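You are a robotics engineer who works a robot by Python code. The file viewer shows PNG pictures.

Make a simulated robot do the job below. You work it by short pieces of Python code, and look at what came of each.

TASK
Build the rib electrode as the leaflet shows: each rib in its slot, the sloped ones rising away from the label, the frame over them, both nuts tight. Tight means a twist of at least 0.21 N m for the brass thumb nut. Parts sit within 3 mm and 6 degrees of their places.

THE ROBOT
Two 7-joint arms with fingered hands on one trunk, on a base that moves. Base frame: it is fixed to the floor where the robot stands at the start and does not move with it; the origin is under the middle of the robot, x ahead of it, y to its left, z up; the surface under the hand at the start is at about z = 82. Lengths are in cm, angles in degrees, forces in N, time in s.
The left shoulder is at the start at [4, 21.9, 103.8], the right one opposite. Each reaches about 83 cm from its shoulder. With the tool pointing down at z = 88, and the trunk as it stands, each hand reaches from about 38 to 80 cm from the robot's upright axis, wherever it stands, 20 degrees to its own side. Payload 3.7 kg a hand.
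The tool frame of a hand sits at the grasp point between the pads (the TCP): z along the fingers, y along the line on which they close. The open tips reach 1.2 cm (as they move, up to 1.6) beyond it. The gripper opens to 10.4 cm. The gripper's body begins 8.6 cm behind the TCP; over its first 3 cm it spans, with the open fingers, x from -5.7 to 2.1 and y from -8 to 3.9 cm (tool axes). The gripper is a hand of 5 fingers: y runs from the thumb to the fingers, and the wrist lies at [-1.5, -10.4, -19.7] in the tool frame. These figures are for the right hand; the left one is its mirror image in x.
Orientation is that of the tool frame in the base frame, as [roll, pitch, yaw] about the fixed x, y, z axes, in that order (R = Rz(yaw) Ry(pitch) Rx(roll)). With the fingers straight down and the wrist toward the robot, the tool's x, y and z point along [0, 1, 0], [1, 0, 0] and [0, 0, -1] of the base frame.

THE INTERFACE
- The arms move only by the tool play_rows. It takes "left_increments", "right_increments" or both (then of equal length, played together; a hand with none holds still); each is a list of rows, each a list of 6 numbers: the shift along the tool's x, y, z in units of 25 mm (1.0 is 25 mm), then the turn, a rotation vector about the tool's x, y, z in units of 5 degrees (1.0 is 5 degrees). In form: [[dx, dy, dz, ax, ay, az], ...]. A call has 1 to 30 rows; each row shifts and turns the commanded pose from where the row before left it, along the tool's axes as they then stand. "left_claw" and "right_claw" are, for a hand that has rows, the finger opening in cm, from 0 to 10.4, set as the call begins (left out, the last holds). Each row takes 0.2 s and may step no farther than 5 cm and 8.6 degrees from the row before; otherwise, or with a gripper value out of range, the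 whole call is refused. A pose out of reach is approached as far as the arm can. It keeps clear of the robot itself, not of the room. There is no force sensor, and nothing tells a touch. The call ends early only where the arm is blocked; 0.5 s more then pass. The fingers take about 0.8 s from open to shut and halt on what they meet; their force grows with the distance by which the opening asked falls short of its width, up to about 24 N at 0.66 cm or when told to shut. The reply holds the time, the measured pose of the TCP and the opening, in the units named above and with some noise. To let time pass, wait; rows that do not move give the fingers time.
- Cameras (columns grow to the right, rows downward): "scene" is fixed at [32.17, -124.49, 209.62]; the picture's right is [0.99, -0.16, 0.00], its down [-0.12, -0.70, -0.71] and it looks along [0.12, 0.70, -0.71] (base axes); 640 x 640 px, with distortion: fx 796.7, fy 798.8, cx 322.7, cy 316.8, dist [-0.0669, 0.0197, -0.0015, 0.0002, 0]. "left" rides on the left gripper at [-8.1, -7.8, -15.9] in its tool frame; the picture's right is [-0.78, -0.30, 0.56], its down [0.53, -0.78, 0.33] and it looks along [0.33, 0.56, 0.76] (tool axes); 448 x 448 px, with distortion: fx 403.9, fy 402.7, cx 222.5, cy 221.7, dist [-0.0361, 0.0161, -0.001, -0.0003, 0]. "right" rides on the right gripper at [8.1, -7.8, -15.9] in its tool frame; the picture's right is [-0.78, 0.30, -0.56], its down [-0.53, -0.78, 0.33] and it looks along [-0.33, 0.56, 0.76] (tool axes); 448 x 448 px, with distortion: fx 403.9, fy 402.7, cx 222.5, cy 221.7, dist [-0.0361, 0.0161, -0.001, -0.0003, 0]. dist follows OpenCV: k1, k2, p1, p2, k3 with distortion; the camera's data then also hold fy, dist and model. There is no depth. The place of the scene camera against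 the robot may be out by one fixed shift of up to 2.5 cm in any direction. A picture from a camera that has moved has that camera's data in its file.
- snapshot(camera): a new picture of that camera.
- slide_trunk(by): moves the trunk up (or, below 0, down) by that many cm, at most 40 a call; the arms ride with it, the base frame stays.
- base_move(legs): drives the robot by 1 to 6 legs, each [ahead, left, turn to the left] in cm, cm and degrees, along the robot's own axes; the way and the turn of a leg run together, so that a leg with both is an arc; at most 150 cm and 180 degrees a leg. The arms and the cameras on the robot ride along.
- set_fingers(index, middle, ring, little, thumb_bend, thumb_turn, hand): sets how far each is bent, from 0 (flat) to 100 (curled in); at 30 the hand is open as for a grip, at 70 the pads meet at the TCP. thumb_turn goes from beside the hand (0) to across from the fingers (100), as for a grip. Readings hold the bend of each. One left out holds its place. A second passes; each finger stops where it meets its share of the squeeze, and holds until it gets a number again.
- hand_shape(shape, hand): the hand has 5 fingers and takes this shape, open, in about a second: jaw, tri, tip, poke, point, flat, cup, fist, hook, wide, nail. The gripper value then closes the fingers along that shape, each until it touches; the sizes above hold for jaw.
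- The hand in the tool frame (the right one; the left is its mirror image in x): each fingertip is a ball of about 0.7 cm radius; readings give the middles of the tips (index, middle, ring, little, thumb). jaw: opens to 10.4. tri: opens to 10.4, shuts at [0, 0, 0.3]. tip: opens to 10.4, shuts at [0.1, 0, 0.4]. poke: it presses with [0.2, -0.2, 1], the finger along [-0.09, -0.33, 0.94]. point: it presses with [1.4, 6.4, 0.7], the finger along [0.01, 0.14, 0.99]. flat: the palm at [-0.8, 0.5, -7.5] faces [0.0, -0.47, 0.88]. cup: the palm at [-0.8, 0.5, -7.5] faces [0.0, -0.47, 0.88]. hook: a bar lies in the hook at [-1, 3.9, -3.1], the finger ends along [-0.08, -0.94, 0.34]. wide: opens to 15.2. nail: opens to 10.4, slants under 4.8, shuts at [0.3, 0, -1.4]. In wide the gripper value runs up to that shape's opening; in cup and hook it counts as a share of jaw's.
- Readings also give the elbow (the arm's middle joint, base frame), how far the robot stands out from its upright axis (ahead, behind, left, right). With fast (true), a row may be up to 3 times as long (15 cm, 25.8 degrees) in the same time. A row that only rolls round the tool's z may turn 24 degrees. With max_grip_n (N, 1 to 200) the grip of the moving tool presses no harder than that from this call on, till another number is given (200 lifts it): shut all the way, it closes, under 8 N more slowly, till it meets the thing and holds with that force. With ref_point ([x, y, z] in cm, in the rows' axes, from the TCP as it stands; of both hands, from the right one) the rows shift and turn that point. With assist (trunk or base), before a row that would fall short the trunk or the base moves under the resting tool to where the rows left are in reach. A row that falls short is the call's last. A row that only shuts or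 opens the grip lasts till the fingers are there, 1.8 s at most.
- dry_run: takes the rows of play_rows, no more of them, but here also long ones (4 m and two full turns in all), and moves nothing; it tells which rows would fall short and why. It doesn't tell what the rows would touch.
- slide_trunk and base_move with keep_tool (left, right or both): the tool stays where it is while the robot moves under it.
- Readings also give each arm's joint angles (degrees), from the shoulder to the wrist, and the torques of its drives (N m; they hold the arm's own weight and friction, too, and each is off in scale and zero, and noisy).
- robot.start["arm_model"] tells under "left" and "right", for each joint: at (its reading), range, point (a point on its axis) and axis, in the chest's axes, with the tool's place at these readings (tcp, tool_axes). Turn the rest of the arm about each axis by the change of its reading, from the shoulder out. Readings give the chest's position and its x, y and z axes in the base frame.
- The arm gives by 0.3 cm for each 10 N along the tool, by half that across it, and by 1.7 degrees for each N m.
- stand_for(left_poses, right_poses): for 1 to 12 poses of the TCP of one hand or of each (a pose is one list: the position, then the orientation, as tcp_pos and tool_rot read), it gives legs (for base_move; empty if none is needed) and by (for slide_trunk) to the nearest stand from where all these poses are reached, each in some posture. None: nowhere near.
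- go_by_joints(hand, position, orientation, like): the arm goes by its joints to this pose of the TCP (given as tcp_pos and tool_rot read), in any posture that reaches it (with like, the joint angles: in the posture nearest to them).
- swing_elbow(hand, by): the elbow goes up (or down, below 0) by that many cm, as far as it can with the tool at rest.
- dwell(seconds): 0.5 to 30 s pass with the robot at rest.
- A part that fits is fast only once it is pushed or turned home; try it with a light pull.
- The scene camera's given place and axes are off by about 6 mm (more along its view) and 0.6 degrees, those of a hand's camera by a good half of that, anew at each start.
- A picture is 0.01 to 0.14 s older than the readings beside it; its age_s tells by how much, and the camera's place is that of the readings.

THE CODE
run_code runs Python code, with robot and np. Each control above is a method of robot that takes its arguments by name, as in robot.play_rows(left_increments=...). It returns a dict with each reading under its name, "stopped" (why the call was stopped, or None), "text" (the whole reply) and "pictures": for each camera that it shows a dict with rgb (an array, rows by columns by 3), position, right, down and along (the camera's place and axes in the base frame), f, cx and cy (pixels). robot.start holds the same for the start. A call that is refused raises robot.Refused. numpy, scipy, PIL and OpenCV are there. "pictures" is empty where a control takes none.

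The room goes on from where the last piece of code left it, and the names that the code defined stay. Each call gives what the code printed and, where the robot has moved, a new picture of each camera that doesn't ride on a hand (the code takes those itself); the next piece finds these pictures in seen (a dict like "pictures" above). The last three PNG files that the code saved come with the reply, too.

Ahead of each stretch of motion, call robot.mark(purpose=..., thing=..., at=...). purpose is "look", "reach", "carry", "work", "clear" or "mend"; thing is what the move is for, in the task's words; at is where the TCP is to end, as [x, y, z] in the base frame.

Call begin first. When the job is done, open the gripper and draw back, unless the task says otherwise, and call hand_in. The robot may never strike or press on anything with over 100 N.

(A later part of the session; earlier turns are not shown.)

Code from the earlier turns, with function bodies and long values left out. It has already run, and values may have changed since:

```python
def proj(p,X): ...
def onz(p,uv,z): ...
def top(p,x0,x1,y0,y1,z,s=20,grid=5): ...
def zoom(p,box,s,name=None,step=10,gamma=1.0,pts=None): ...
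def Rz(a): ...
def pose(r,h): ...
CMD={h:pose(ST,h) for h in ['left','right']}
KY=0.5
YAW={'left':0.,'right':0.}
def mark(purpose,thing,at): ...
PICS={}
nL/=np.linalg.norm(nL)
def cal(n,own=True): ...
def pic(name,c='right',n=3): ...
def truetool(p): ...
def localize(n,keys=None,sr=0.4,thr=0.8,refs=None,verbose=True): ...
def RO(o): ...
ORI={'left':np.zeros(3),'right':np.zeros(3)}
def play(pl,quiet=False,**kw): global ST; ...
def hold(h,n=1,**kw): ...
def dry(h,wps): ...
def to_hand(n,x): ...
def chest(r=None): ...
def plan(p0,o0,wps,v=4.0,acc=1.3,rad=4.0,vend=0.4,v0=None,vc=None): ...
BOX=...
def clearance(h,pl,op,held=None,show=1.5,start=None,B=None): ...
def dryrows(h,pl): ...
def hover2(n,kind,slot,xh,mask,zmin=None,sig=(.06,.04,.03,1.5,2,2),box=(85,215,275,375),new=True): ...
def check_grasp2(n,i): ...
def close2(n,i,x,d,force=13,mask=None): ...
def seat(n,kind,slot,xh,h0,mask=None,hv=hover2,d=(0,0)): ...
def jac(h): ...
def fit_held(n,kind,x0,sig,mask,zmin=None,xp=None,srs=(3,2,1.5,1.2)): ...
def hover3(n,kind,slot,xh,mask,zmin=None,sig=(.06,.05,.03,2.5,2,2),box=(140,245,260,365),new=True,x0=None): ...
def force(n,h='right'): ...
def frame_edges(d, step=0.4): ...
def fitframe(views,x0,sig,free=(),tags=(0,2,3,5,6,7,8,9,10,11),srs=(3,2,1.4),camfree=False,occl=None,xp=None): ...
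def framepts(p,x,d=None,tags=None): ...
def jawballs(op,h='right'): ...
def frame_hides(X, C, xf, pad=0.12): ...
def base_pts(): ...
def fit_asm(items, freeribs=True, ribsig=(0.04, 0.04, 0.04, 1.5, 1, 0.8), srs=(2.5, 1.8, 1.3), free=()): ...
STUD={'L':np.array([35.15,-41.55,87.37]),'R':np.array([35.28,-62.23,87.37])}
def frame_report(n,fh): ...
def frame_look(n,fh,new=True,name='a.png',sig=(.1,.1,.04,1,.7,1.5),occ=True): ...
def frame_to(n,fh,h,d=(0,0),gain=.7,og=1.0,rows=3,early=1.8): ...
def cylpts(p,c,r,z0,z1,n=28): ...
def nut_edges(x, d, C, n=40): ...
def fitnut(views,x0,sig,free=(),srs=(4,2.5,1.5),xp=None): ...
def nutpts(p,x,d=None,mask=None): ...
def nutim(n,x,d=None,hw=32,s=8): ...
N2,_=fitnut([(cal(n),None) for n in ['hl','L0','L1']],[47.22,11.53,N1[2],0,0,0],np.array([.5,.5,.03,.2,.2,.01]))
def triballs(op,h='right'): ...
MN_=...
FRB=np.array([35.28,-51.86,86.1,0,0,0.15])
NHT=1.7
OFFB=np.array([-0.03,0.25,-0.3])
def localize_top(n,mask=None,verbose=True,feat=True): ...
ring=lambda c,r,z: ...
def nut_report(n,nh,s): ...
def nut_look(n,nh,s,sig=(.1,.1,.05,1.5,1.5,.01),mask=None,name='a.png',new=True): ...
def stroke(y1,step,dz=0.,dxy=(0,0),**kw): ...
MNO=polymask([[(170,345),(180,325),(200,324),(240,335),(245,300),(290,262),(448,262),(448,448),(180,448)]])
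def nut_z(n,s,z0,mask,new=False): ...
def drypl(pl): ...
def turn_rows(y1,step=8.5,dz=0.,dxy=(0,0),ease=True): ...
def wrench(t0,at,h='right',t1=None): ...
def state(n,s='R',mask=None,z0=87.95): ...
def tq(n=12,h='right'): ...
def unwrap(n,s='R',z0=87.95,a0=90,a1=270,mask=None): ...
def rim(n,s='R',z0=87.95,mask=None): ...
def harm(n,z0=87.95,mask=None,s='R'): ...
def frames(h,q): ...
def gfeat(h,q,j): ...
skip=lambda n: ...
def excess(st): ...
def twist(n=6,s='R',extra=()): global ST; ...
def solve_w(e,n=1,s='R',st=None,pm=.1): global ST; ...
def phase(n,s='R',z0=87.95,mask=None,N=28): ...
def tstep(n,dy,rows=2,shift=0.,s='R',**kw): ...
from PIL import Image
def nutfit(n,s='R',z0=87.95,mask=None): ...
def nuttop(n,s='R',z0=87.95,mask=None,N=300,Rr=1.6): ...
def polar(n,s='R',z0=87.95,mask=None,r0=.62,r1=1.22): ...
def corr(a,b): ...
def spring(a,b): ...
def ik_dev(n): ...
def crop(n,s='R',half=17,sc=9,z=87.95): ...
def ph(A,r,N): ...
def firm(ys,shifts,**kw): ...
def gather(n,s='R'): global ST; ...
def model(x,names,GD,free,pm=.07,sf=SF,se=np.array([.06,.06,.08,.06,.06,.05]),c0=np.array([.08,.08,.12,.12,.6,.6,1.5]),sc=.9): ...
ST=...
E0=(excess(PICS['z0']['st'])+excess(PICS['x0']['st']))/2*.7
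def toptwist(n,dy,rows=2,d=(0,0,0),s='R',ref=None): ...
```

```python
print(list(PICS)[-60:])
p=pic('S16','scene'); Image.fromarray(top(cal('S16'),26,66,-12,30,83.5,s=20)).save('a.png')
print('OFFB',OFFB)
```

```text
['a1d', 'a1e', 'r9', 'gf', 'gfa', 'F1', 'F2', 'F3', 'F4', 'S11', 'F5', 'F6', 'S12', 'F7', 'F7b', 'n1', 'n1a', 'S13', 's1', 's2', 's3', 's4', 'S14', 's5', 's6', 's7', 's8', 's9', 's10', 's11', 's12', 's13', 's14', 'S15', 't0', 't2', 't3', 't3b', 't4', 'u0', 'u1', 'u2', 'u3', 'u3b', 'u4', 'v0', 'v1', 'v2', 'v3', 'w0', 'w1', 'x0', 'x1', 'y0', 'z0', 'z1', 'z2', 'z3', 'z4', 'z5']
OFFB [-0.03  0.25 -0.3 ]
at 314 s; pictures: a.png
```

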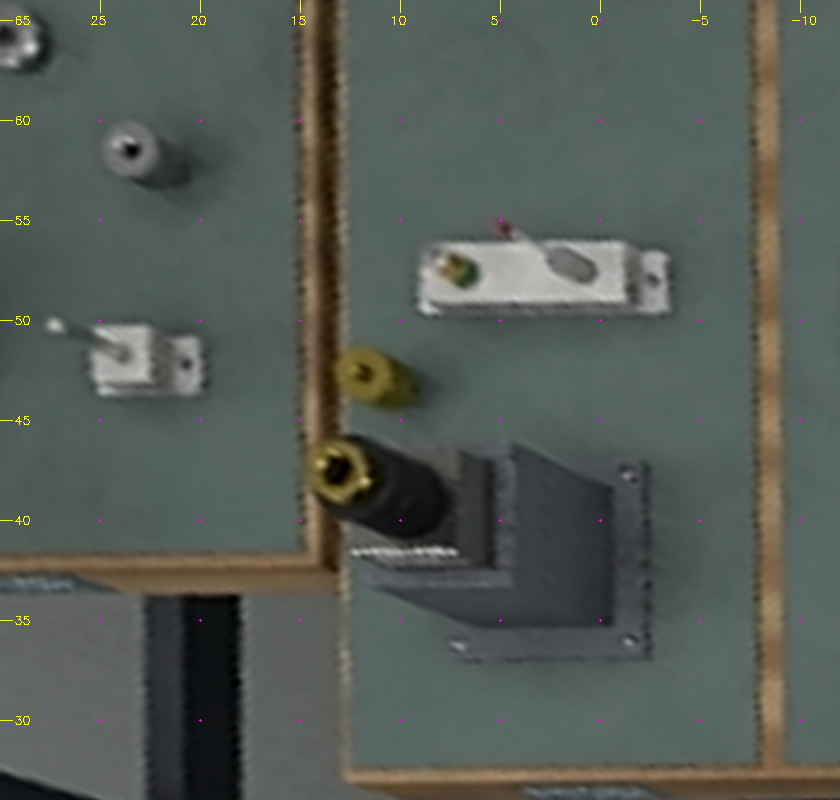

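```python
BOX['chuck']=((35,42),(.5,7.5),(81,88.5)); BOX['chuck2']=((36,41),(1.6,6.4),(81,92.5)); BOX['cplate']=((33.3,43.6),(-1.2,9.2),(81,82.9))
BOX['wblock']=((50.3,54.6),(-3,10),(81,85.2)); BOX['wpin']=((51.5,54),(-.5,3),(81,89)); BOX['wterm']=((51,54),(5,8.5),(81,86.5)); BOX['pin2']=((46,50.5),(19.5,26),(81,88.5))
BOX.pop('frame',None); BOX['nutR']=((34,36.7),(-63.5,-60.8),(86,88))
p0=CMD['right'][0].copy(); o0=ORI['right'].copy(); q=p0+[.4,.45,0]
mark('clear','right thumb nut',[q[0],q[1],96])
pl=[(p0+[.15,.17,.9],o0),(np.r_[q[:2],89.7],o0),(np.r_[q[:2],91.8],o0+[4,0,0]),(np.r_[q[:2],94],o0+[12,0,0]),(np.r_[q[:2],95.5],o0+[20,0,0]),(np.r_[q[:2],96],o0+[24,0,0])]
play({'right':pl},quiet=True); pic('z6',n=6); localize_top('z6'); phase('z6','R',87.95,MN_,27)
def basemove(leg):
    global ST
    c0,R0=chest(); ST=robot.base_move(legs=[leg]); c1,R1=chest()
    dy=np.degrees(np.arctan2(R1[1,0],R1[0,0])-np.arctan2(R0[1,0],R0[0,0])); print('stopped',ST['stopped'],'chest moved',(c1-c0).round(2),'turned %.2f'%dy)
    for h in CMD:
        p=Rz(dy)@(CMD[h][0]-c0)+np.r_[c1[:2],c0[2]]; ORI[h]=ORI[h]+[dy,0,0]; CMD[h]=(p,RO(ORI[h])); YAW[h]=ORI[h][0]
print(chest())
mark('reach','second thumb nut',[q[0],q[1]+20.6,96])
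basemove([0,20.6,0])
for h in CMD: print(h,CMD[h][0].round(2),ORI[h].round(2),'read',pose(ST,h)[0].round(2))
pic('m0',n=4); localize_top('m0')
zoom(cal('m0'),(0,0,448,448),2.2,'a.png',gamma=.7,pts=np.vstack([framepts(cal('m0'),FRB,tags=(0,1,8,9)),proj(cal('m0'),STUD['L'])]))
```

```text
z6 tool by camera [ 35.34 -62.23  95.74] -cmd [-0.08  0.2  -0.26] [ 0.04 -0.21  0.04]
z6 702 tool [ 35.28 -62.27  95.59] -cmd [-0.14  0.16 -0.41] [ 0.07 -0.06 -0.05]
z6 122 amp 0.0038 angle 6.8 of 13.3
(array([ -3.89081261, -20.4948305 , 115.79      ]), array([[ 9.99982505e-01, -2.04917310e-03,  8.89723195e-04],
       [ 2.04917310e-03,  9.99982505e-01, -4.67324979e-04],
       [-9.00000000e-04,  5.00000000e-04,  1.00000000e+00]]))
stopped None chest moved [ 3.000e-02  2.081e+01 -1.000e-02] turned 0.27
left [ 38.87  33.02 122.6 ] [0.27 0.   0.  ] read [ 38.66  33.   122.82]
right [ 35.65 -41.43  96.  ] [-302.73    0.      0.  ] read [ 35.53 -41.23  95.72]
m0 tool by camera [ 35.37 -41.44  95.63] -cmd [-0.28 -0.01 -0.37] [-0.06 -0.12  0.04]
m0 166 tool [ 35.41 -41.26  95.62] -cmd [-0.24  0.17 -0.38] [ 0.06 -0.13  0.08]
at 318 s; pictures: scene, a.png
```

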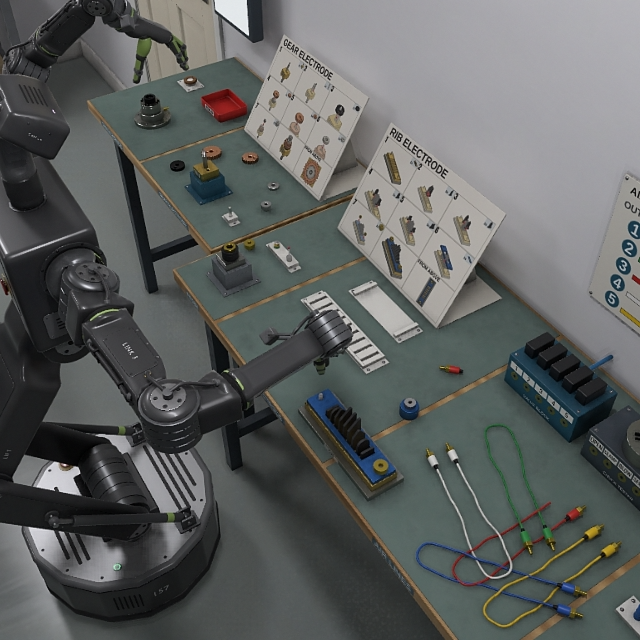

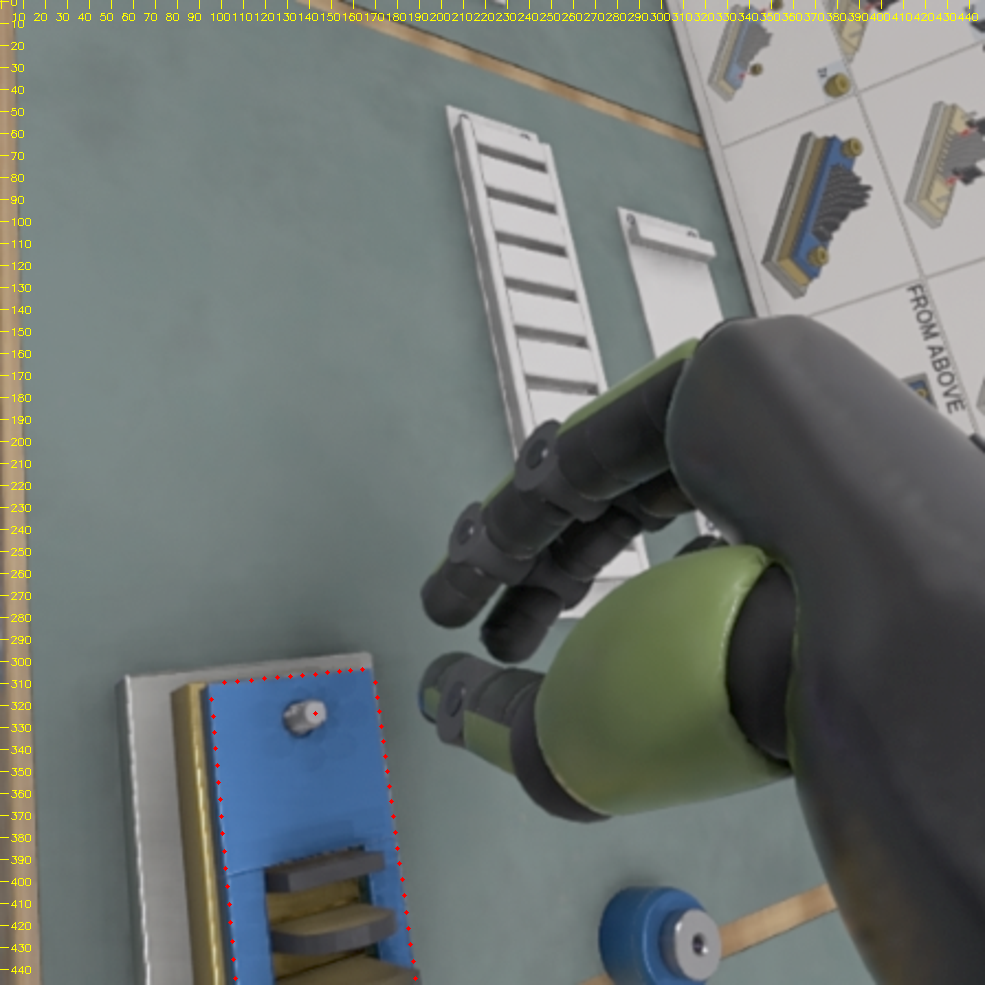

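```python
zoom(cal('m0'),(330,10,420,140),8,'a.png',gamma=.9)
ORI['right'][0]; Y2=50.
p0,o0=CMD['right'][0].copy(),ORI['right'].copy()
look=np.r_[N2[:2]+[.1,-.2],88.2]
wps=[([42,-16,99.5],(-110,0,0)),([look[0],look[1]-1,98.5],(Y2-8,0,0)),(look,(Y2,0,0))]
print('KY',KY)
def planfast(p0,o0,wps,ky,**kw):
    global KY
    K0=KY; KY=np.array(K0,float)*0+ky if np.ndim(K0) else ky
    try: return plan(p0,o0,wps,**kw)
    finally: KY=K0
PL=planfast(p0,o0,wps,.2,v=4.6,acc=1.4,rad=(10,6))
P=np.array([np.r_[p0,o0]]+[np.r_[p,o] for p,o in PL]); D=np.diff(P,axis=0); print(len(PL),np.linalg.norm(D[:,:3],axis=1).round(1),D[:,3].round(1))
clearance('right',PL+[(look-[0,0,4.7],(Y2,0,0))],4.8,show=2.5,B=triballs(4.8))
r=dry('right',PL+[(look-[0,0,4.5],(Y2,0,0))])
r=dry('right',PL+[(look-[0,0,4.5],(Y2+25,0,0))])
```

```text
KY 0.5
24 [0.7 1.4 2.2 2.6 2.6 2.6 2.6 2.6 2.6 2.6 2.7 2.8 2.9 3.  3.  3.  3.  3.
 3.  3.  3.7 3.5 2.2 0.9] [ 4.8 10.4 16.1 18.7 18.7 18.7 18.7 18.7 18.7 18.7 18.3 18.  17.6 17.1
 17.  17.  17.  17.  17.  16.7 11.7  3.7  1.7  0.7]
Traceback (most recent call last):
  File "code227", line 14, in <module>
    clearance('right',PL+[(look-[0,0,4.7],(Y2,0,0))],4.8,show=2.5,B=triballs(4.8))
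    ~~~~~~~~~^^^^^^^^^^^^^^^^^^^^^^^^^^^^^^^^^^^^^^^^^^^^^^^^^^^^^^^^^^^^^^^^^^^^^
  File "code50", line 65, in clearance
    D=f(X)-Bs[:,3]; i,j=np.unravel_index(np.argmin(D),D.shape)
      ~^^^
  File "code50", line 59, in <lambda>
    obs['leaflet']=lambda X:np.where((X[...,1]>-37)&(X[...,1]<8)&(X[...,2]<112),(A-X)@nL,50)
                                                                                 ~^~
ValueError: operands could not be broadcast together with shapes (101,) (227,79,3)
at 318 s; pictures: a.png
```

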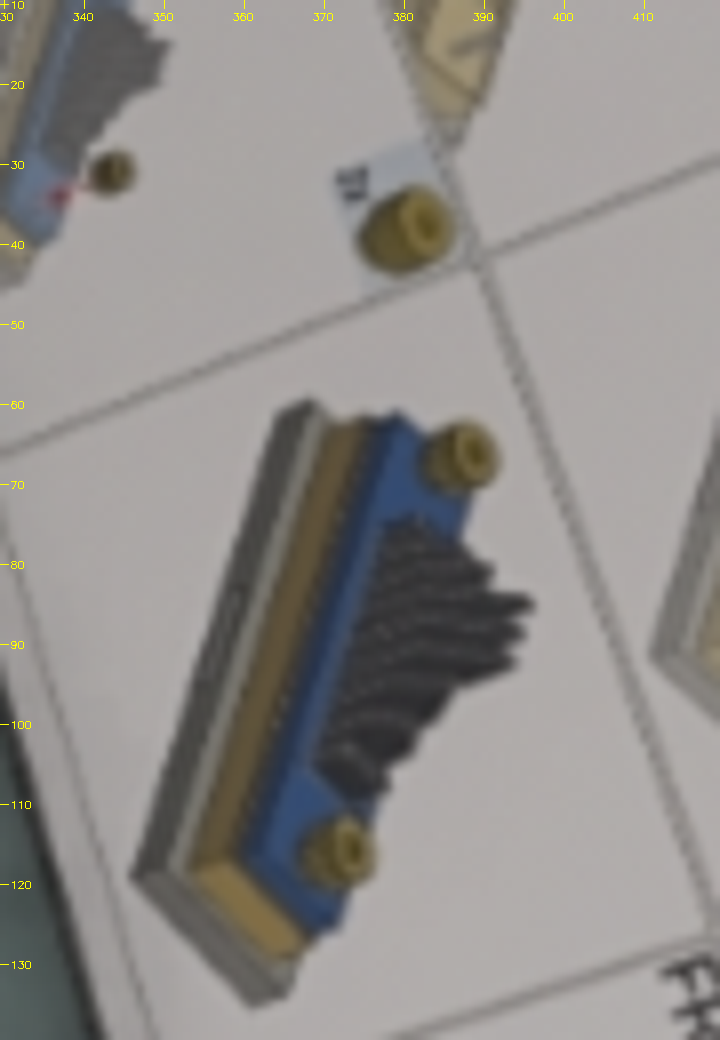

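```python
import types,dis
def gl(co):
    s={i.argval for i in dis.get_instructions(co) if i.opname=='LOAD_GLOBAL'}
    for c_ in co.co_consts:
        if isinstance(c_,types.CodeType): s|=gl(c_)
    return s
use={}
for k_,f_ in list(globals().items()):
    if isinstance(f_,types.FunctionType) and f_.__globals__ is globals():
        for g_ in gl(f_.__code__):
            if g_ in globals() and len(g_)<=4 and not callable(globals()[g_]) and not isinstance(globals()[g_],types.ModuleType): use.setdefault(g_,[]).append(k_)
print({k_:v_[:4] for k_,v_ in use.items()})
print('nL',nL,[onz(cal('S16'),np.array(u),82).round(1) for u in [(338,228),(436,328)]])
```

```text
{'AMn': ['fk', 'ik'], 'RB': ['B2W', 'W2B', 'pose', 'chest'], 'RD': ['RY', 'RO', 'oof', 'handcam'], 'CMD': ['dry', 'play', 'rep', 'go'], 'KY': ['plan', 'planfast'], 'ORI': ['play', 'go', 'hold', 'release_and_reach'], 'YAW': ['play', 'rep', 'basemove'], 'ST': ['rep', 'pic', 'check_grasp', 'close_and_test'], 'LOG': ['rep'], 'PICS': ['pic', 'cal', 'ba', 'toolcam'], 'CAL': ['cal', 'ba', 'toolcam', 'localize'], 'PCOR': ['cal', 'ba', 'localize', 'localize_base'], 'nL': ['addf', 'clearance'], 'HU': ['addf'], 'uL': ['addf'], 'A': ['addf', 'clearance'], 'vL': ['addf'], 'HV': ['addf'], 'FE': ['addf', 'rematch', 'ba', 'localize'], 'TIPS': ['ba'], 'MN': ['camtool', 'toolcam'], 'DIM': ['profile', 'prism', 'hidden', 'fitrib'], 'KIND': ['oth', 'release_and_reach', 'check_grasp', 'close_and_test'], 'RXin': ['oth', 'carry', 'clearance', 'localize_rack'], 'RX': ['oth', 'upright', 'check_grasp', 'clearance'], 'PIN': ['grasp_pose', 'grasp_lying', 'lean_test'], 'OFFO': ['grasp_pose'], 'OFF': ['grasp_pose'], 'MG': ['inhand', 'check_hover', 'ribfree', 'close2'], 'OFFB': ['place_pose'], 'SLOT': ['slotpts', 'report', 'carry', 'base_off'],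 'HG': ['release_and_reach'], 'MO': ['check_grasp', 'localize_rack', 'check_grasp2'], 'NAME': ['carry'], 'c': ['resL'], 'P3': ['resL'], 'd': ['resL'], 'U': ['resL'], 'BOX': ['clearance'], 'ZB': ['base_off', 'scene_fix', 'hover', 'seat'], 'NE': ['frame_edges'], 'FD': ['fitframe', 'framepts', 'frame_hides', 'frame_report'], 'CEN': ['frame_report', 'frame_to'], 'BY': ['frame_report', 'frame_to'], 'MJ': ['frame_look'], 't': ['ring'], 'ND': ['fitnut', 'nutpts', 'rim'], 'MT': ['localize_top'], 'FRB': ['localize_top', 'nut_report', 'nut_look', 'nut_z'], 'NHT': ['nut_report', 'nut_z'], 'STUD': ['nut_report', 'nut_look', 'nut_z', 'state'], 'MN_': ['nut_look', 'unwrap', 'rim', 'tstep'], 'NC': ['turn_rows', 'firm'], 'AM': ['frames'], 'GM': ['excess'], 'PO': ['corr'], 'SN': ['model'], 'E0': ['toptwist']}
nL [ 0.95035413  0.00953848 -0.31102418] [array([70.1,  6.3, 82. ]), array([ 69.5, -35.5,  82. ])]
at 318 s; pictures: none, as the robot has not moved
```

```python
A=np.array([69.8,-15,82.]); BOX.pop('studL',None); BOX['studL']=((34.85,35.45),(-41.85,-41.25),(85,87.37))
clearance('right',PL+[(look-[0,0,4.7],(Y2,0,0))],4.8,show=2.5,B=triballs(4.8))
r=dry('right',PL+[(look-[0,0,4.5],(Y2,0,0))])
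r=dry('right',PL+[(look-[0,0,4.5],(Y2+25,0,0))])
for y in (0,20,35,50,65):
    print(y,end=' '); clearance('right',[(look-[0,0,4.7],(y,0,0))],4.8,show=2.5,B=triballs(4.8),start=(look,(y,0,0)))
print(PICS['n1']['cmd'][0],PICS['n1a']['cmd'][0],PICS['n1a']['st']['right_grip_width'])
zoom(cal('n1'),(0,0,448,448),2,'a.png',gamma=.7)
```

```text
25 rows; hand/table 0.47 (row 25.8, part [0.8, 3.2, 0.4]); hand/chuck 1.28 (row 25.8, part [0.0, -4.4, -5.0]); hand/wblock 0.86 (row 25.8, part [-2.6, 1.3, -3.2]); hand/chuck2 2.07 (row 25.8, part [-1.5, -5.8, -13.4]); hand/cplate 0.99 (row 25.8, part [0.0, -3.2, 0.3]); hand/wterm 0.43 (row 25.8, part [-4.0, 0.3, -4.0])
every row is in reach
right hand would fall short: row 25 (row 25: joint 7 at its end (1 is at the shoulder); short by 2.0 cm and 10.0 degrees; another posture of the arm reaches the last pose; with assist the robot looks for a place from which the rows are in reach)
0 1 rows; hand/table 0.47 (row 1.8, part [0.8, 3.2, 0.4]); hand/wblock -0.23 (row 1.3, part [-0.8, 4.0, -1.2]); hand/chuck2 1.94 (row 1.8, part [-1.5, -5.8, -13.4]); hand/cplate 1.56 (row 1.8, part [0.0, -3.2, 0.3]); hand/wterm -0.27 (row 1.8, part [-2.6, 3.2, -3.2])
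20 1 rows; hand/table 0.47 (row 1.8, part [0.8, 3.2, 0.4]); hand/chuck 1.39 (row 1.8, part [0.0, -4.4, -5.0]); hand/wblock 0.65 (row 1.8, part [-2.6, 3.2, -3.2]); hand/chuck2 1.18 (row 1.8, part [-1.5, -5.8, -13.4]); hand/cplate 0.65 (row 1.8, part [0.0, -3.2, 0.3]); hand/wterm 0.18 (row 1.8, part [-4.0, 3.2, -4.0])
35 1 rows; hand/table 0.47 (row 1.8, part [0.8, 3.2, 0.4]); hand/chuck 0.94 (row 1.8, part [0.0, -4.4, -5.0]); hand/wblock 0.78 (row 1.8, part [-2.6, 1.3, -3.2]); hand/chuck2 1.34 (row 1.8, part [-1.5, -5.8, -13.4]); hand/cplate 0.51 (row 1.8, part [0.0, -3.2, 0.3]); hand/wterm 0.34 (row 1.8, part [-4.0, 1.3, -4.0])
50 1 rows; hand/table 0.47 (row 1.8, part [0.8, 3.2, 0.4]); hand/chuck 1.28 (row 1.8, part [0.0, -4.4, -5.0]); hand/wblock 0.86 (row 1.8, part [-2.6, 1.3, -3.2]); hand/chuck2 2.07 (row 1.8, part [-1.5, -5.8, -13.4]); hand/cplate 0.99 (row 1.8, part [0.0, -3.2, 0.3]); hand/wterm 0.43 (row 1.8, part [-4.0, 0.3, -4.0])
65 1 rows; hand/table 0.47 (row 1.8, part [0.8, 3.2, 0.4]); hand/chuck 2.17 (row 1.8, part [0.0, -4.4, -5.0]); hand/wblock 0.87 (row 1.8, part [-2.6, 0.3, -3.2]); hand/cplate 1.68 (row 1.8, part [0.0, -3.2, 0.3]); hand/wterm 1.00 (row 1.8, part [-4.0, 0.3, -4.0])
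[60.19273194 -7.60002713 84.        ] [60.29273194 -7.60002713 83.78      ] 1.99
at 318 s; pictures: scene, a.png
```

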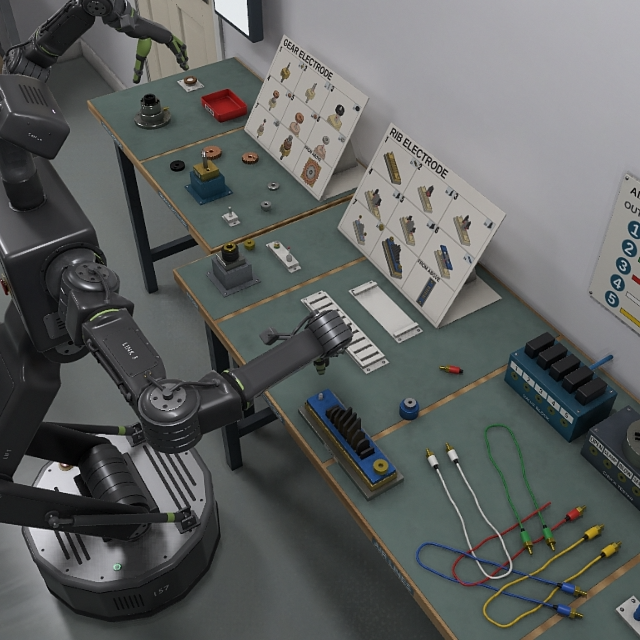

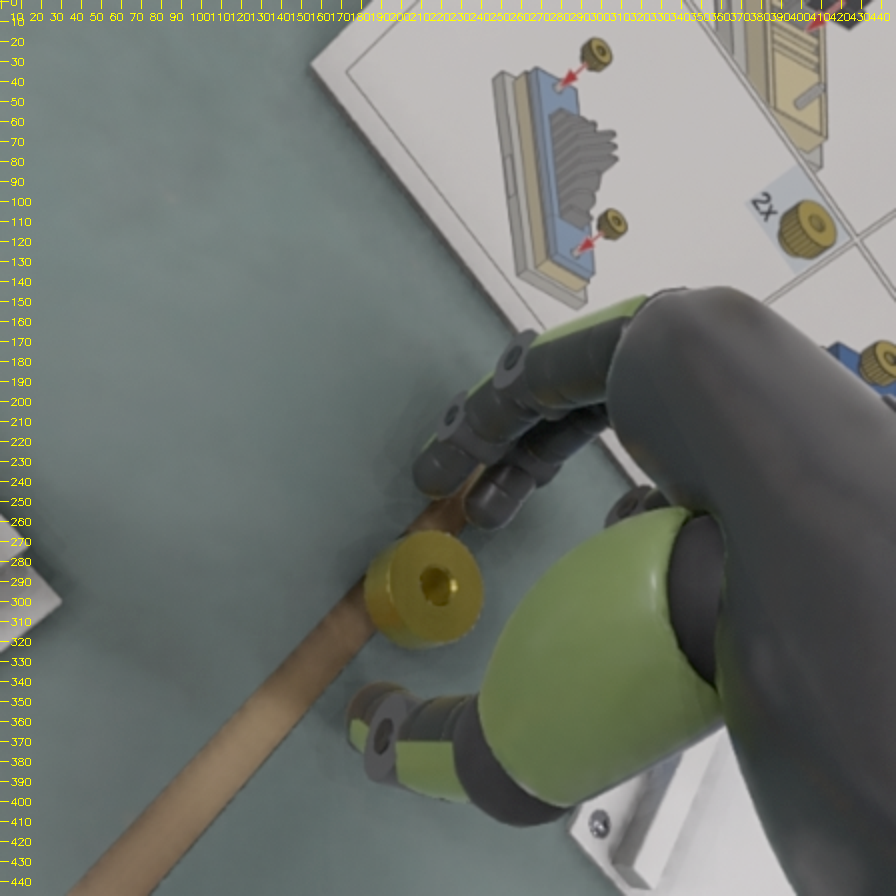

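```python
Y2=56.; look=np.r_[N2[:2]+[.15,-.2],88.2]
wps=[([42,-16,99.5],(-110,0,0)),([look[0],look[1]-1,98.5],(Y2-8,0,0)),(look,(Y2,0,0))]
PL=planfast(CMD['right'][0],ORI['right'],wps,.2,v=4.6,acc=1.4,rad=(10,6))
clearance('right',PL,4.8,show=2.5,B=triballs(4.8)); dry('right',PL+[(look-[0,0,4.5],(Y2,0,0))])
mark('reach','second thumb nut',np.r_[look[:2],83.8])
play({'right':PL},fast=True,right_claw=4.8)
print(ST['right_shape'],ST['right_joint angles'])
pic('m1',n=4); localize('m1')
x,_=fitnut([(cal('m1'),None)],N2,np.array([.4,.4,.02,.5,.5,.01])); NX=x
zoom(cal('m1'),(0,100,330,448),3,'a.png',gamma=.7,pts=nutpts(cal('m1'),x))
```

```text
24 rows; 
every row is in reach
right t 323.6 cmd [47.36 11.39 88.2 ] yaw 56.0 err [-0.24  0.05  0.08] [-0.2 -0.2  0. ] grip 4.6 q [94, 8, -111, 82, -100, 36, -153]
tri [94.2, 8.0, -110.8, 81.6, -99.6, 35.9, -153.4]
m1 tool by camera [47.2  11.24 88.25] -cmd [-0.16 -0.15  0.05] [-0.3  -0.23  0.06]
m1 n 3 med 0.34 tool [47.09 11.39 88.22] -cmd [-0.27 -0.    0.02] [-0.23 -0.2   0.04]
nut [47.22, 11.51, 83.71, -0.01, -0.39] +- [0.01 0.01 0.02 0.46 0.43] {} [(66, 0.35)]
at 324 s; pictures: scene, a.png
```

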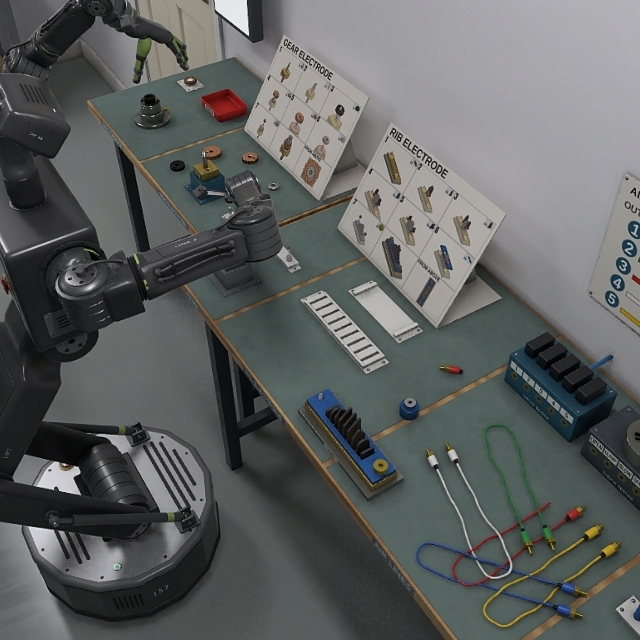

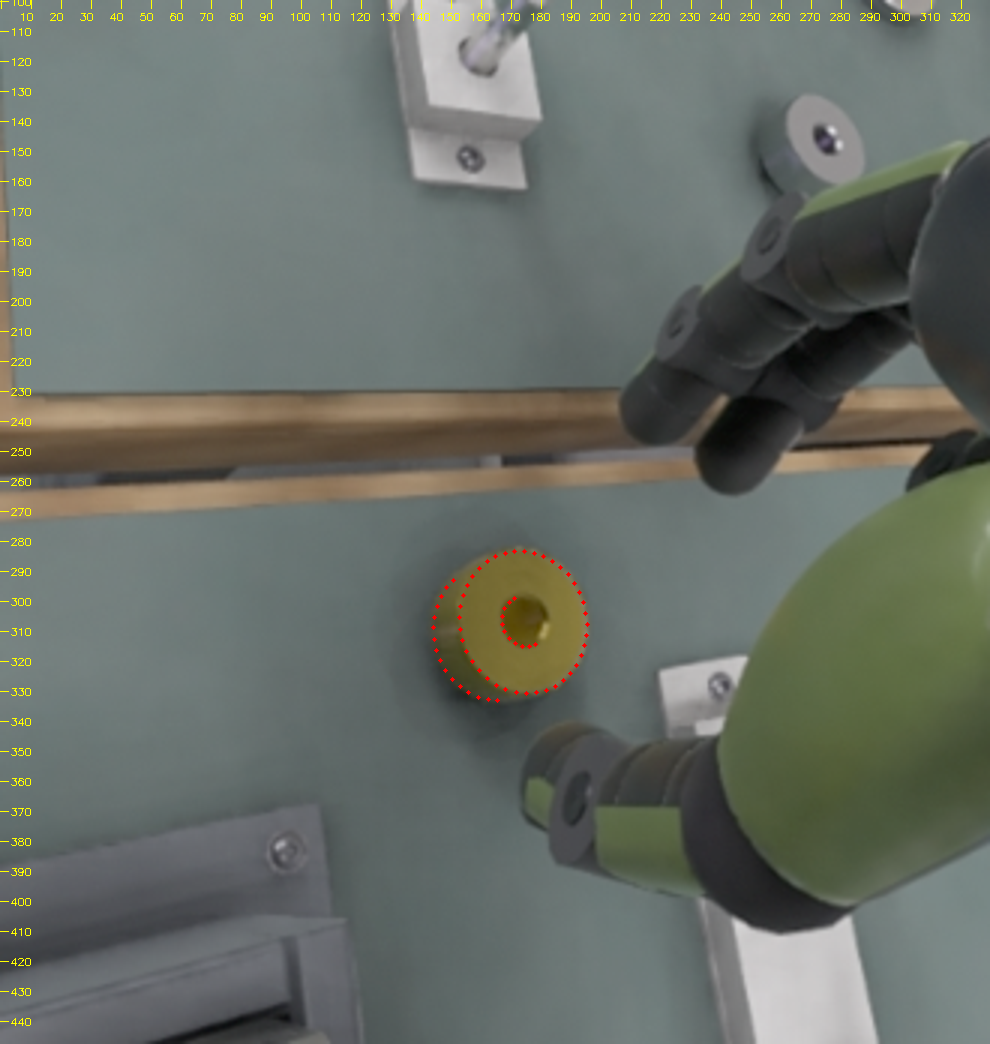

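```python
for z in (82,83,84): print(z,'hand cam',onz(cal('m1'),np.array([100,241.]),z).round(2),'own edge',onz(cal('m1'),np.array([100,261.]),z).round(2))
C_=cal('S16')['position']; print('scene says neighbour trim at',[(z,round(C_[1]+(14.4-C_[1])*(C_[2]-z)/(C_[2]-83.5),2)) for z in (82,83,84)])
t,R=truetool(cal('m1')); dd=t-CMD['right'][0]; g2=np.r_[NX[:2],NX[2]-.22]-dd; print('grasp cmd',g2.round(2))
pl=plan(CMD['right'][0],ORI['right'],[(g2,ORI['right'])],v=2,acc=.9)
clearance('right',pl,4.3,show=1.5,B=triballs(4.3))
```

```text
82 hand cam [43.95 15.97 82.  ] own edge [43.83 14.77 82.  ]
83 hand cam [43.59 15.67 83.  ] own edge [43.48 14.53 83.  ]
84 hand cam [43.24 15.38 84.  ] own edge [43.12 14.29 84.  ]
scene says neighbour trim at [(82, np.float64(16.08)), (83, np.float64(14.96)), (84, np.float64(13.84))]
grasp cmd [47.49 11.51 83.47]
5 rows; hand/table 0.44 (row 5.8, part [0.8, 2.9, 0.4]); hand/wblock 0.76 (row 5.8, part [-2.6, 0.3, -3.2]); hand/wterm 0.62 (row 5.8, part [-4.0, 0.3, -4.0])
at 324 s; pictures: none, as the robot has not moved
```

```python
mark('reach','second thumb nut',g2)
play({'right':pl},right_claw=4.2)
pic('m2',n=2); localize('m2'); x,_=fitnut([(cal('m2'),MNO)],NX,np.array([.3,.3,.02,.5,.5,.01])); nh=to_hand('m2',x); print('nut in hand',nh[:3].round(2))
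if np.abs(nh[:2]).max()<.25 and abs(nh[2]-.22)<.2:
    hold('right',1,right_claw=0,max_grip_n=14)
    pic('m3',n=3); localize('m3'); x,_=fitnut([(cal('m3'),MN_)],x,np.array([.3,.3,.05,1.5,1.5,.01])); NH2=to_hand('m3',x); print('nut in hand',NH2.round(2),ST['right_fingertips'])
    zoom(cal('m3'),(120,220,290,380),6,'a.png',gamma=.6,pts=nutpts(cal('m3'),x))
```

```text
right t 324.8 cmd [47.49 11.51 83.47] yaw 56.0 err [-0.19  0.01 -0.21] [-0.2 -0.2  0. ] grip 4.28 q [90, 7, -113, 78, -103, 33, -153]
m2 tool by camera [47.32 11.36 83.25] -cmd [-0.17 -0.15 -0.22] [-0.21 -0.19  0.17]
m2 n 2 med 0.38 tool [47.33 11.41 83.3 ] -cmd [-0.16 -0.1  -0.17] [-0.18 -0.22  0.16]
nut [47.27, 11.53, 83.72, 0.14, -0.2] +- [0.02 0.01 0.02 0.46 0.43] {} [(60, 0.35)]
nut in hand [0.07 0.12 0.42]
at 325 s; pictures: scene
```

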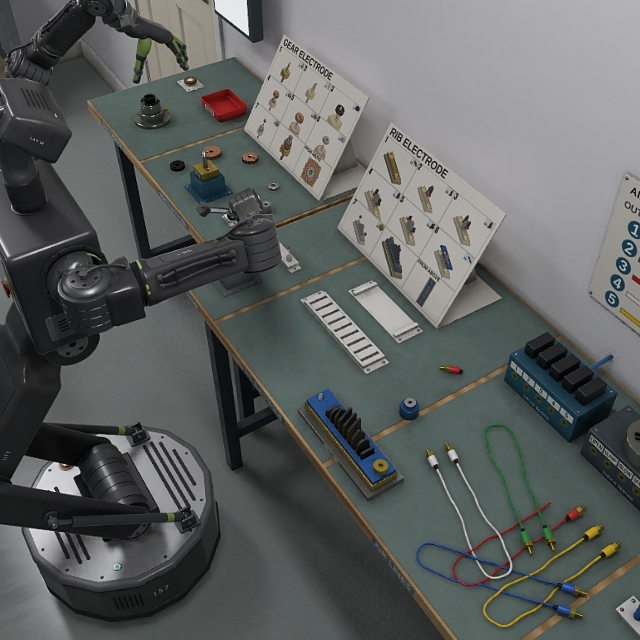

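```python
play({'right':[(CMD['right'][0]+[-.06,.1,.14],ORI['right'])]},right_claw=0,max_grip_n=14)
pic('m3',n=3); localize('m3'); x,_=fitnut([(cal('m3'),MN_)],x,np.array([.3,.3,.05,1.5,1.5,.01])); NH2=to_hand('m3',x); print('nut in hand',NH2.round(2),ST['right_fingertips'],ST['right_bend'])
zoom(cal('m3'),(120,220,290,380),6,'a.png',gamma=.6,pts=nutpts(cal('m3'),x))
for n in ['s1','s2','s3','s4','s5','s6']:
    t,R=truetool(cal(n)); print(n,PICS[n]['st']['time'],'cmd',PICS[n]['cmd'][0].round(2),np.degrees(np.arctan2(PICS[n]['cmd'][1][1,1],PICS[n]['cmd'][1][0,1])).round(1),'true-cmd',(t-PICS[n]['cmd'][0]).round(2),excess(PICS[n]['st']).round(1))
```

```text
right t 325.5 cmd [47.43 11.61 83.61] yaw 56.0 err [-0.03  0.26 -0.09] [-0.2 -0.2  0. ] grip 3.33 q [90, 6, -112, 78, -103, 33, -153]
m3 tool by camera [47.43 11.57 83.3 ] -cmd [-0.   -0.04 -0.31] [-0.14 -0.22  0.15]
m3 n 2 med 0.40 tool [47.43 11.64 83.35] -cmd [-0.    0.03 -0.26] [-0.1  -0.25  0.16]
nut [47.34, 11.65, 83.74, 1.51, 0.01] +- [0.03 0.01 0.04 0.82 0.67] {} [(57, 0.27)]
nut in hand [-4.000e-02  8.000e-02  3.900e-01  1.600e+00 -5.600e-01 -5.616e+01] [[0.77, 2.17, 0.4], [-0.83, 2.17, 0.43], [-2.58, -0.68, -5.63], [-3.71, -0.86, -6.17], [0.05, -2.43, 0.32]] [58.0, 59.0, 95.0, 96.0, 57.0, 100.0]
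s1 219.4 cmd [ 35.36 -62.46  91.54] 0.0 true-cmd [-0.02  0.31 -0.22] [-0.1  0.   0.3  0.2 -0.1  0.   0. ]
s2 220.6 cmd [ 35.43 -62.44  89.24] 0.0 true-cmd [ 0.07  0.27 -0.14] [ 0.3  0.6  0.2 -0.1 -0.  -0.1  0. ]
s3 221.5 cmd [ 35.39 -62.41  88.49] 0.0 true-cmd [ 0.02  0.3  -0.24] [ 0.4  1.  -0.5  0.1 -0.2  0.3 -0.1]
s4 222.1 cmd [ 35.39 -62.41  88.11] 0.0 true-cmd [0.02 0.3  0.06] [-2.2 -0.1 -2.2 -0.7  0.1  0.8 -0. ]
s5 226.3 cmd [ 35.3  -62.49  88.14] -120.0 true-cmd [ 0.05  0.26 -0.11] [-1.8 -1.1  0.1 -0.   0.7 -0.2 -0.1]
s6 230.3 cmd [ 35.35 -62.36  88.06] 60.0 true-cmd [-0.04  0.28 -0.04] [ 0.2  0.7 -0.   0.8  0.2  0.3 -0. ]
at 326 s; pictures: scene, a.png
```

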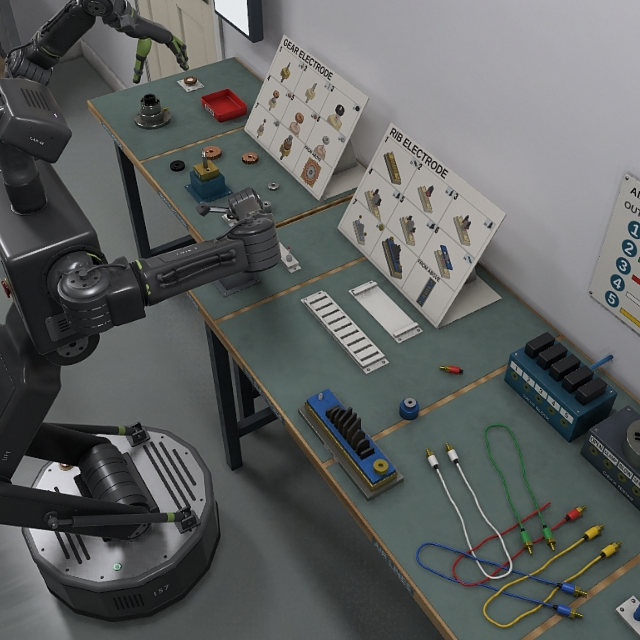

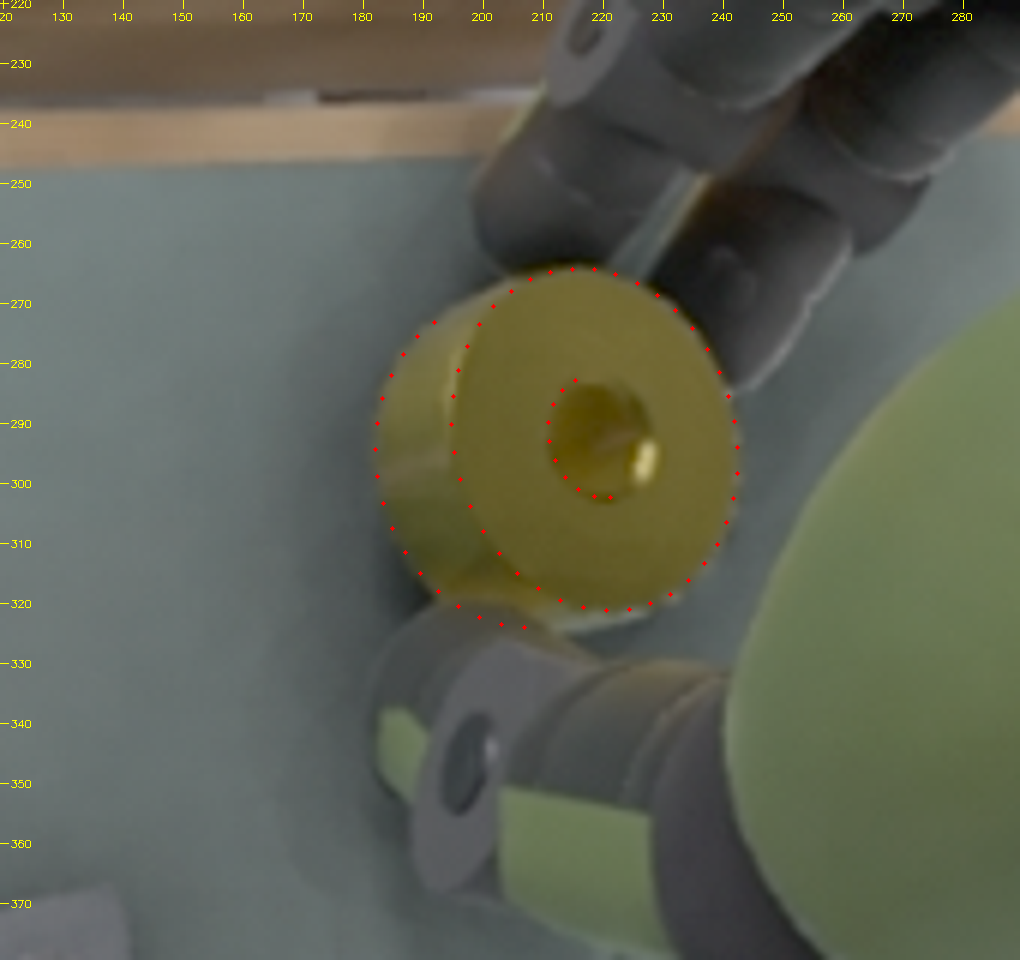

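```python
hold('right',1,right_claw=0,max_grip_n=14)
pic('m4',n=3); localize('m4'); x,_=fitnut([(cal('m4'),MN_)],x,np.array([.3,.3,.05,1.5,1.5,.01])); NH2=to_hand('m4',x); print('nut in hand',NH2[:5].round(2),ST['right_fingertips'],ST['right_bend'])
zoom(cal('m4'),(120,220,290,380),6,'a.png',gamma=.6,pts=nutpts(cal('m4'),x))
OFFL=np.array([-.1,.28,-.25])
p0=CMD['right'][0].copy(); o0=ORI['right'].copy(); YS=4.
hov=np.r_[STUD['L'][:2],0]-Rz(YS)@[NH2[0],NH2[1],0]; hov[2]=STUD['L'][2]+NHT-NH2[2]+2.2; hov-=OFFL
wps=[(np.r_[p0[:2]+[.3,0],97.5],o0),([38.5,-33,96.5],(YS+6,0,0)),(np.r_[hov[:2],95],(YS,0,0)),(hov,(YS,0,0))]
PL=plan(p0,o0,wps,v=4.2,acc=1.3,rad=(6,4,2.5),v0=(.6,.5))
HB=np.vstack([triballs(2.),[[0,0,.4,1.45],[0,0,.6,.9]]])
clearance('right',PL,2,show=2.5,B=HB); dryrows('right',PL); print(hov.round(2))
```

```text
right t 326.5 cmd [47.43 11.61 83.61] yaw 56.0 err [-0.05  0.22 -0.09] [-0.2 -0.2  0. ] grip 2.23 q [90, 6, -112, 78, -103, 33, -153]
m4 tool by camera [47.44 11.57 83.3 ] -cmd [ 0.01 -0.05 -0.31] [-0.15 -0.22  0.14]
m4 n 2 med 0.45 tool [47.44 11.63 83.35] -cmd [ 0.01  0.02 -0.26] [-0.11 -0.25  0.14]
nut [47.26, 11.54, 83.74, 1.37, 0.12] +- [0.03 0.01 0.04 0.98 0.66] {} [(49, 0.2)]
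nut in hand [-0.18  0.1   0.4   1.54 -0.39] [[0.91, 1.61, 0.39], [-0.95, 1.58, 0.39], [-2.48, -0.7, -5.71], [-3.63, -0.77, -6.42], [0.01, -2.16, 0.25]] [63.0, 64.0, 97.0, 98.0, 59.0, 100.0]
22 rows; hand/table -0.17 (row -1.2, part [0.0, 0.0, 0.4]); hand/wblock 0.93 (row -1.2, part [-2.6, 0.3, -3.2]); hand/cplate 2.25 (row -1.2, part [0.0, -2.0, -0.3]); hand/wterm 0.79 (row -1.2, part [-4.0, 0.3, -4.0]); hand/studL 1.86 (row 22.8, part [0.0, 0.0, 0.4])
every row is in reach
[ 35.45 -41.9   91.08]
at 326 s; pictures: scene, a.png
```

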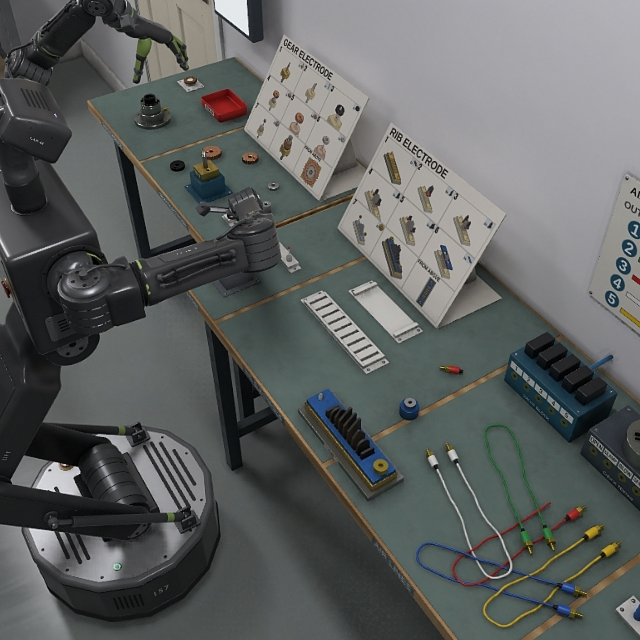

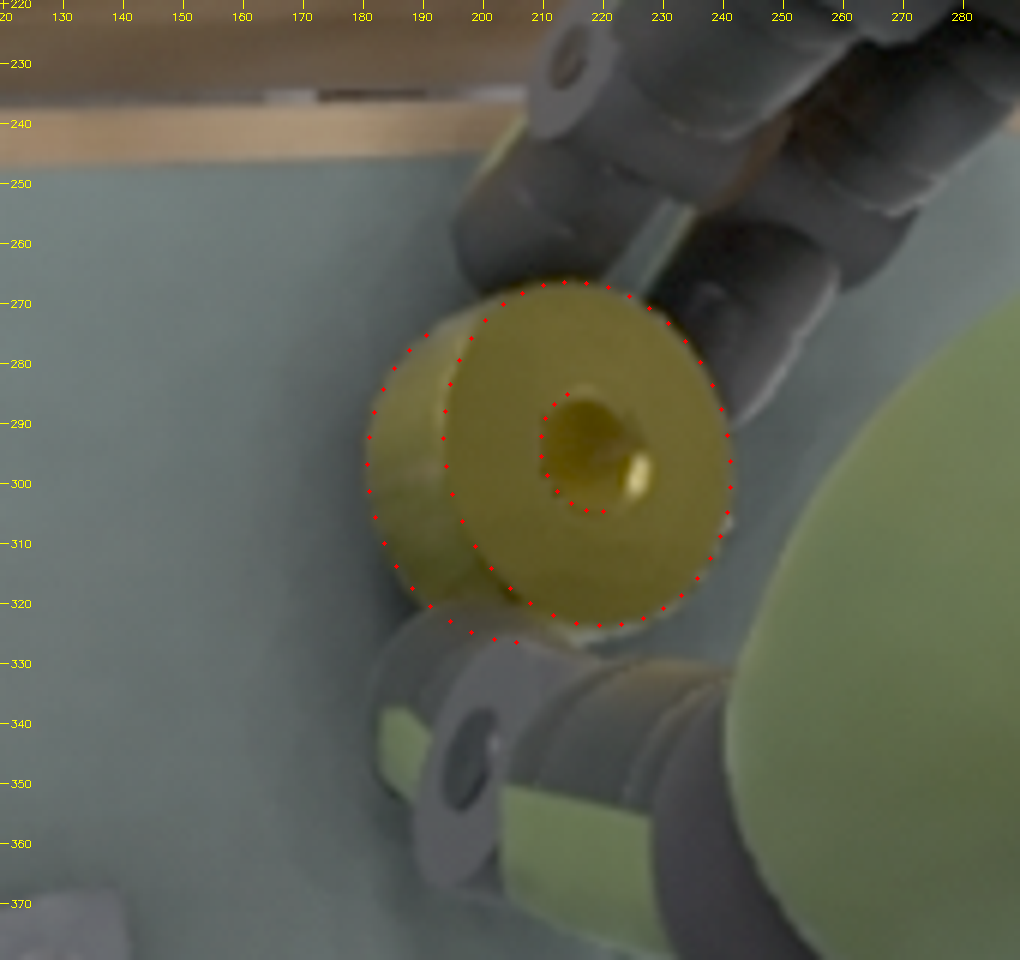

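```python
mark('carry','second thumb nut',hov)
play({'right':[(CMD['right'][0].copy(),ORI['right'].copy())]*2+PL})
print(ST['right_fingertips'],ST['right_bend'],ST['right_joint angles'],[l for l in ST['text'].split('\n') if 'allow' in l])
NH2,dd=nut_look('m5',NH2,'L',sig=(.2,.2,.15,2.5,2.5,.01))
```

```text
right t 332.4 cmd [ 35.45 -41.9   91.08] yaw 4.0 err [-0.17  0.28 -0.25] [-0.3 -0.2  0.1] grip 1.93 q [116, 100, -121, 121, -111, 53, -156]
[[0.89, 1.45, 0.42], [-1.02, 1.32, 0.34], [-2.6, -0.5, -6.72], [-3.68, -0.6, -6.95], [-0.07, -2.03, 0.29]] [64.0, 65.0, 100.0, 100.0, 59.0, 100.0] [115.6, 100.4, -121.0, 121.2, -111.1, 52.6, -156.5] ["right joints allow a turn about the tool's z of: [340.0, 0.0]"]
m5 tool by camera [ 35.38 -41.82  90.76] -cmd [-0.07  0.08 -0.32] [-0.38 -0.14  0.18]
m5 303 tool [ 35.35 -41.68  90.7 ] -cmd [-0.1   0.22 -0.38] [-0.27 -0.13  0.23]
nut [-0.15, 0.02, 0.44, 1.83, 1.22] +- [0.03 0.03 0.06 0.89 0.77] {} [(49, 0.23)]
m5 nut bottom - stud top [ 0.02 -0.08  2.11] top z 91.14 gap to frame 3.34 tilt [ 0.2 -1.8]
at 332 s; pictures: scene, a.png
```

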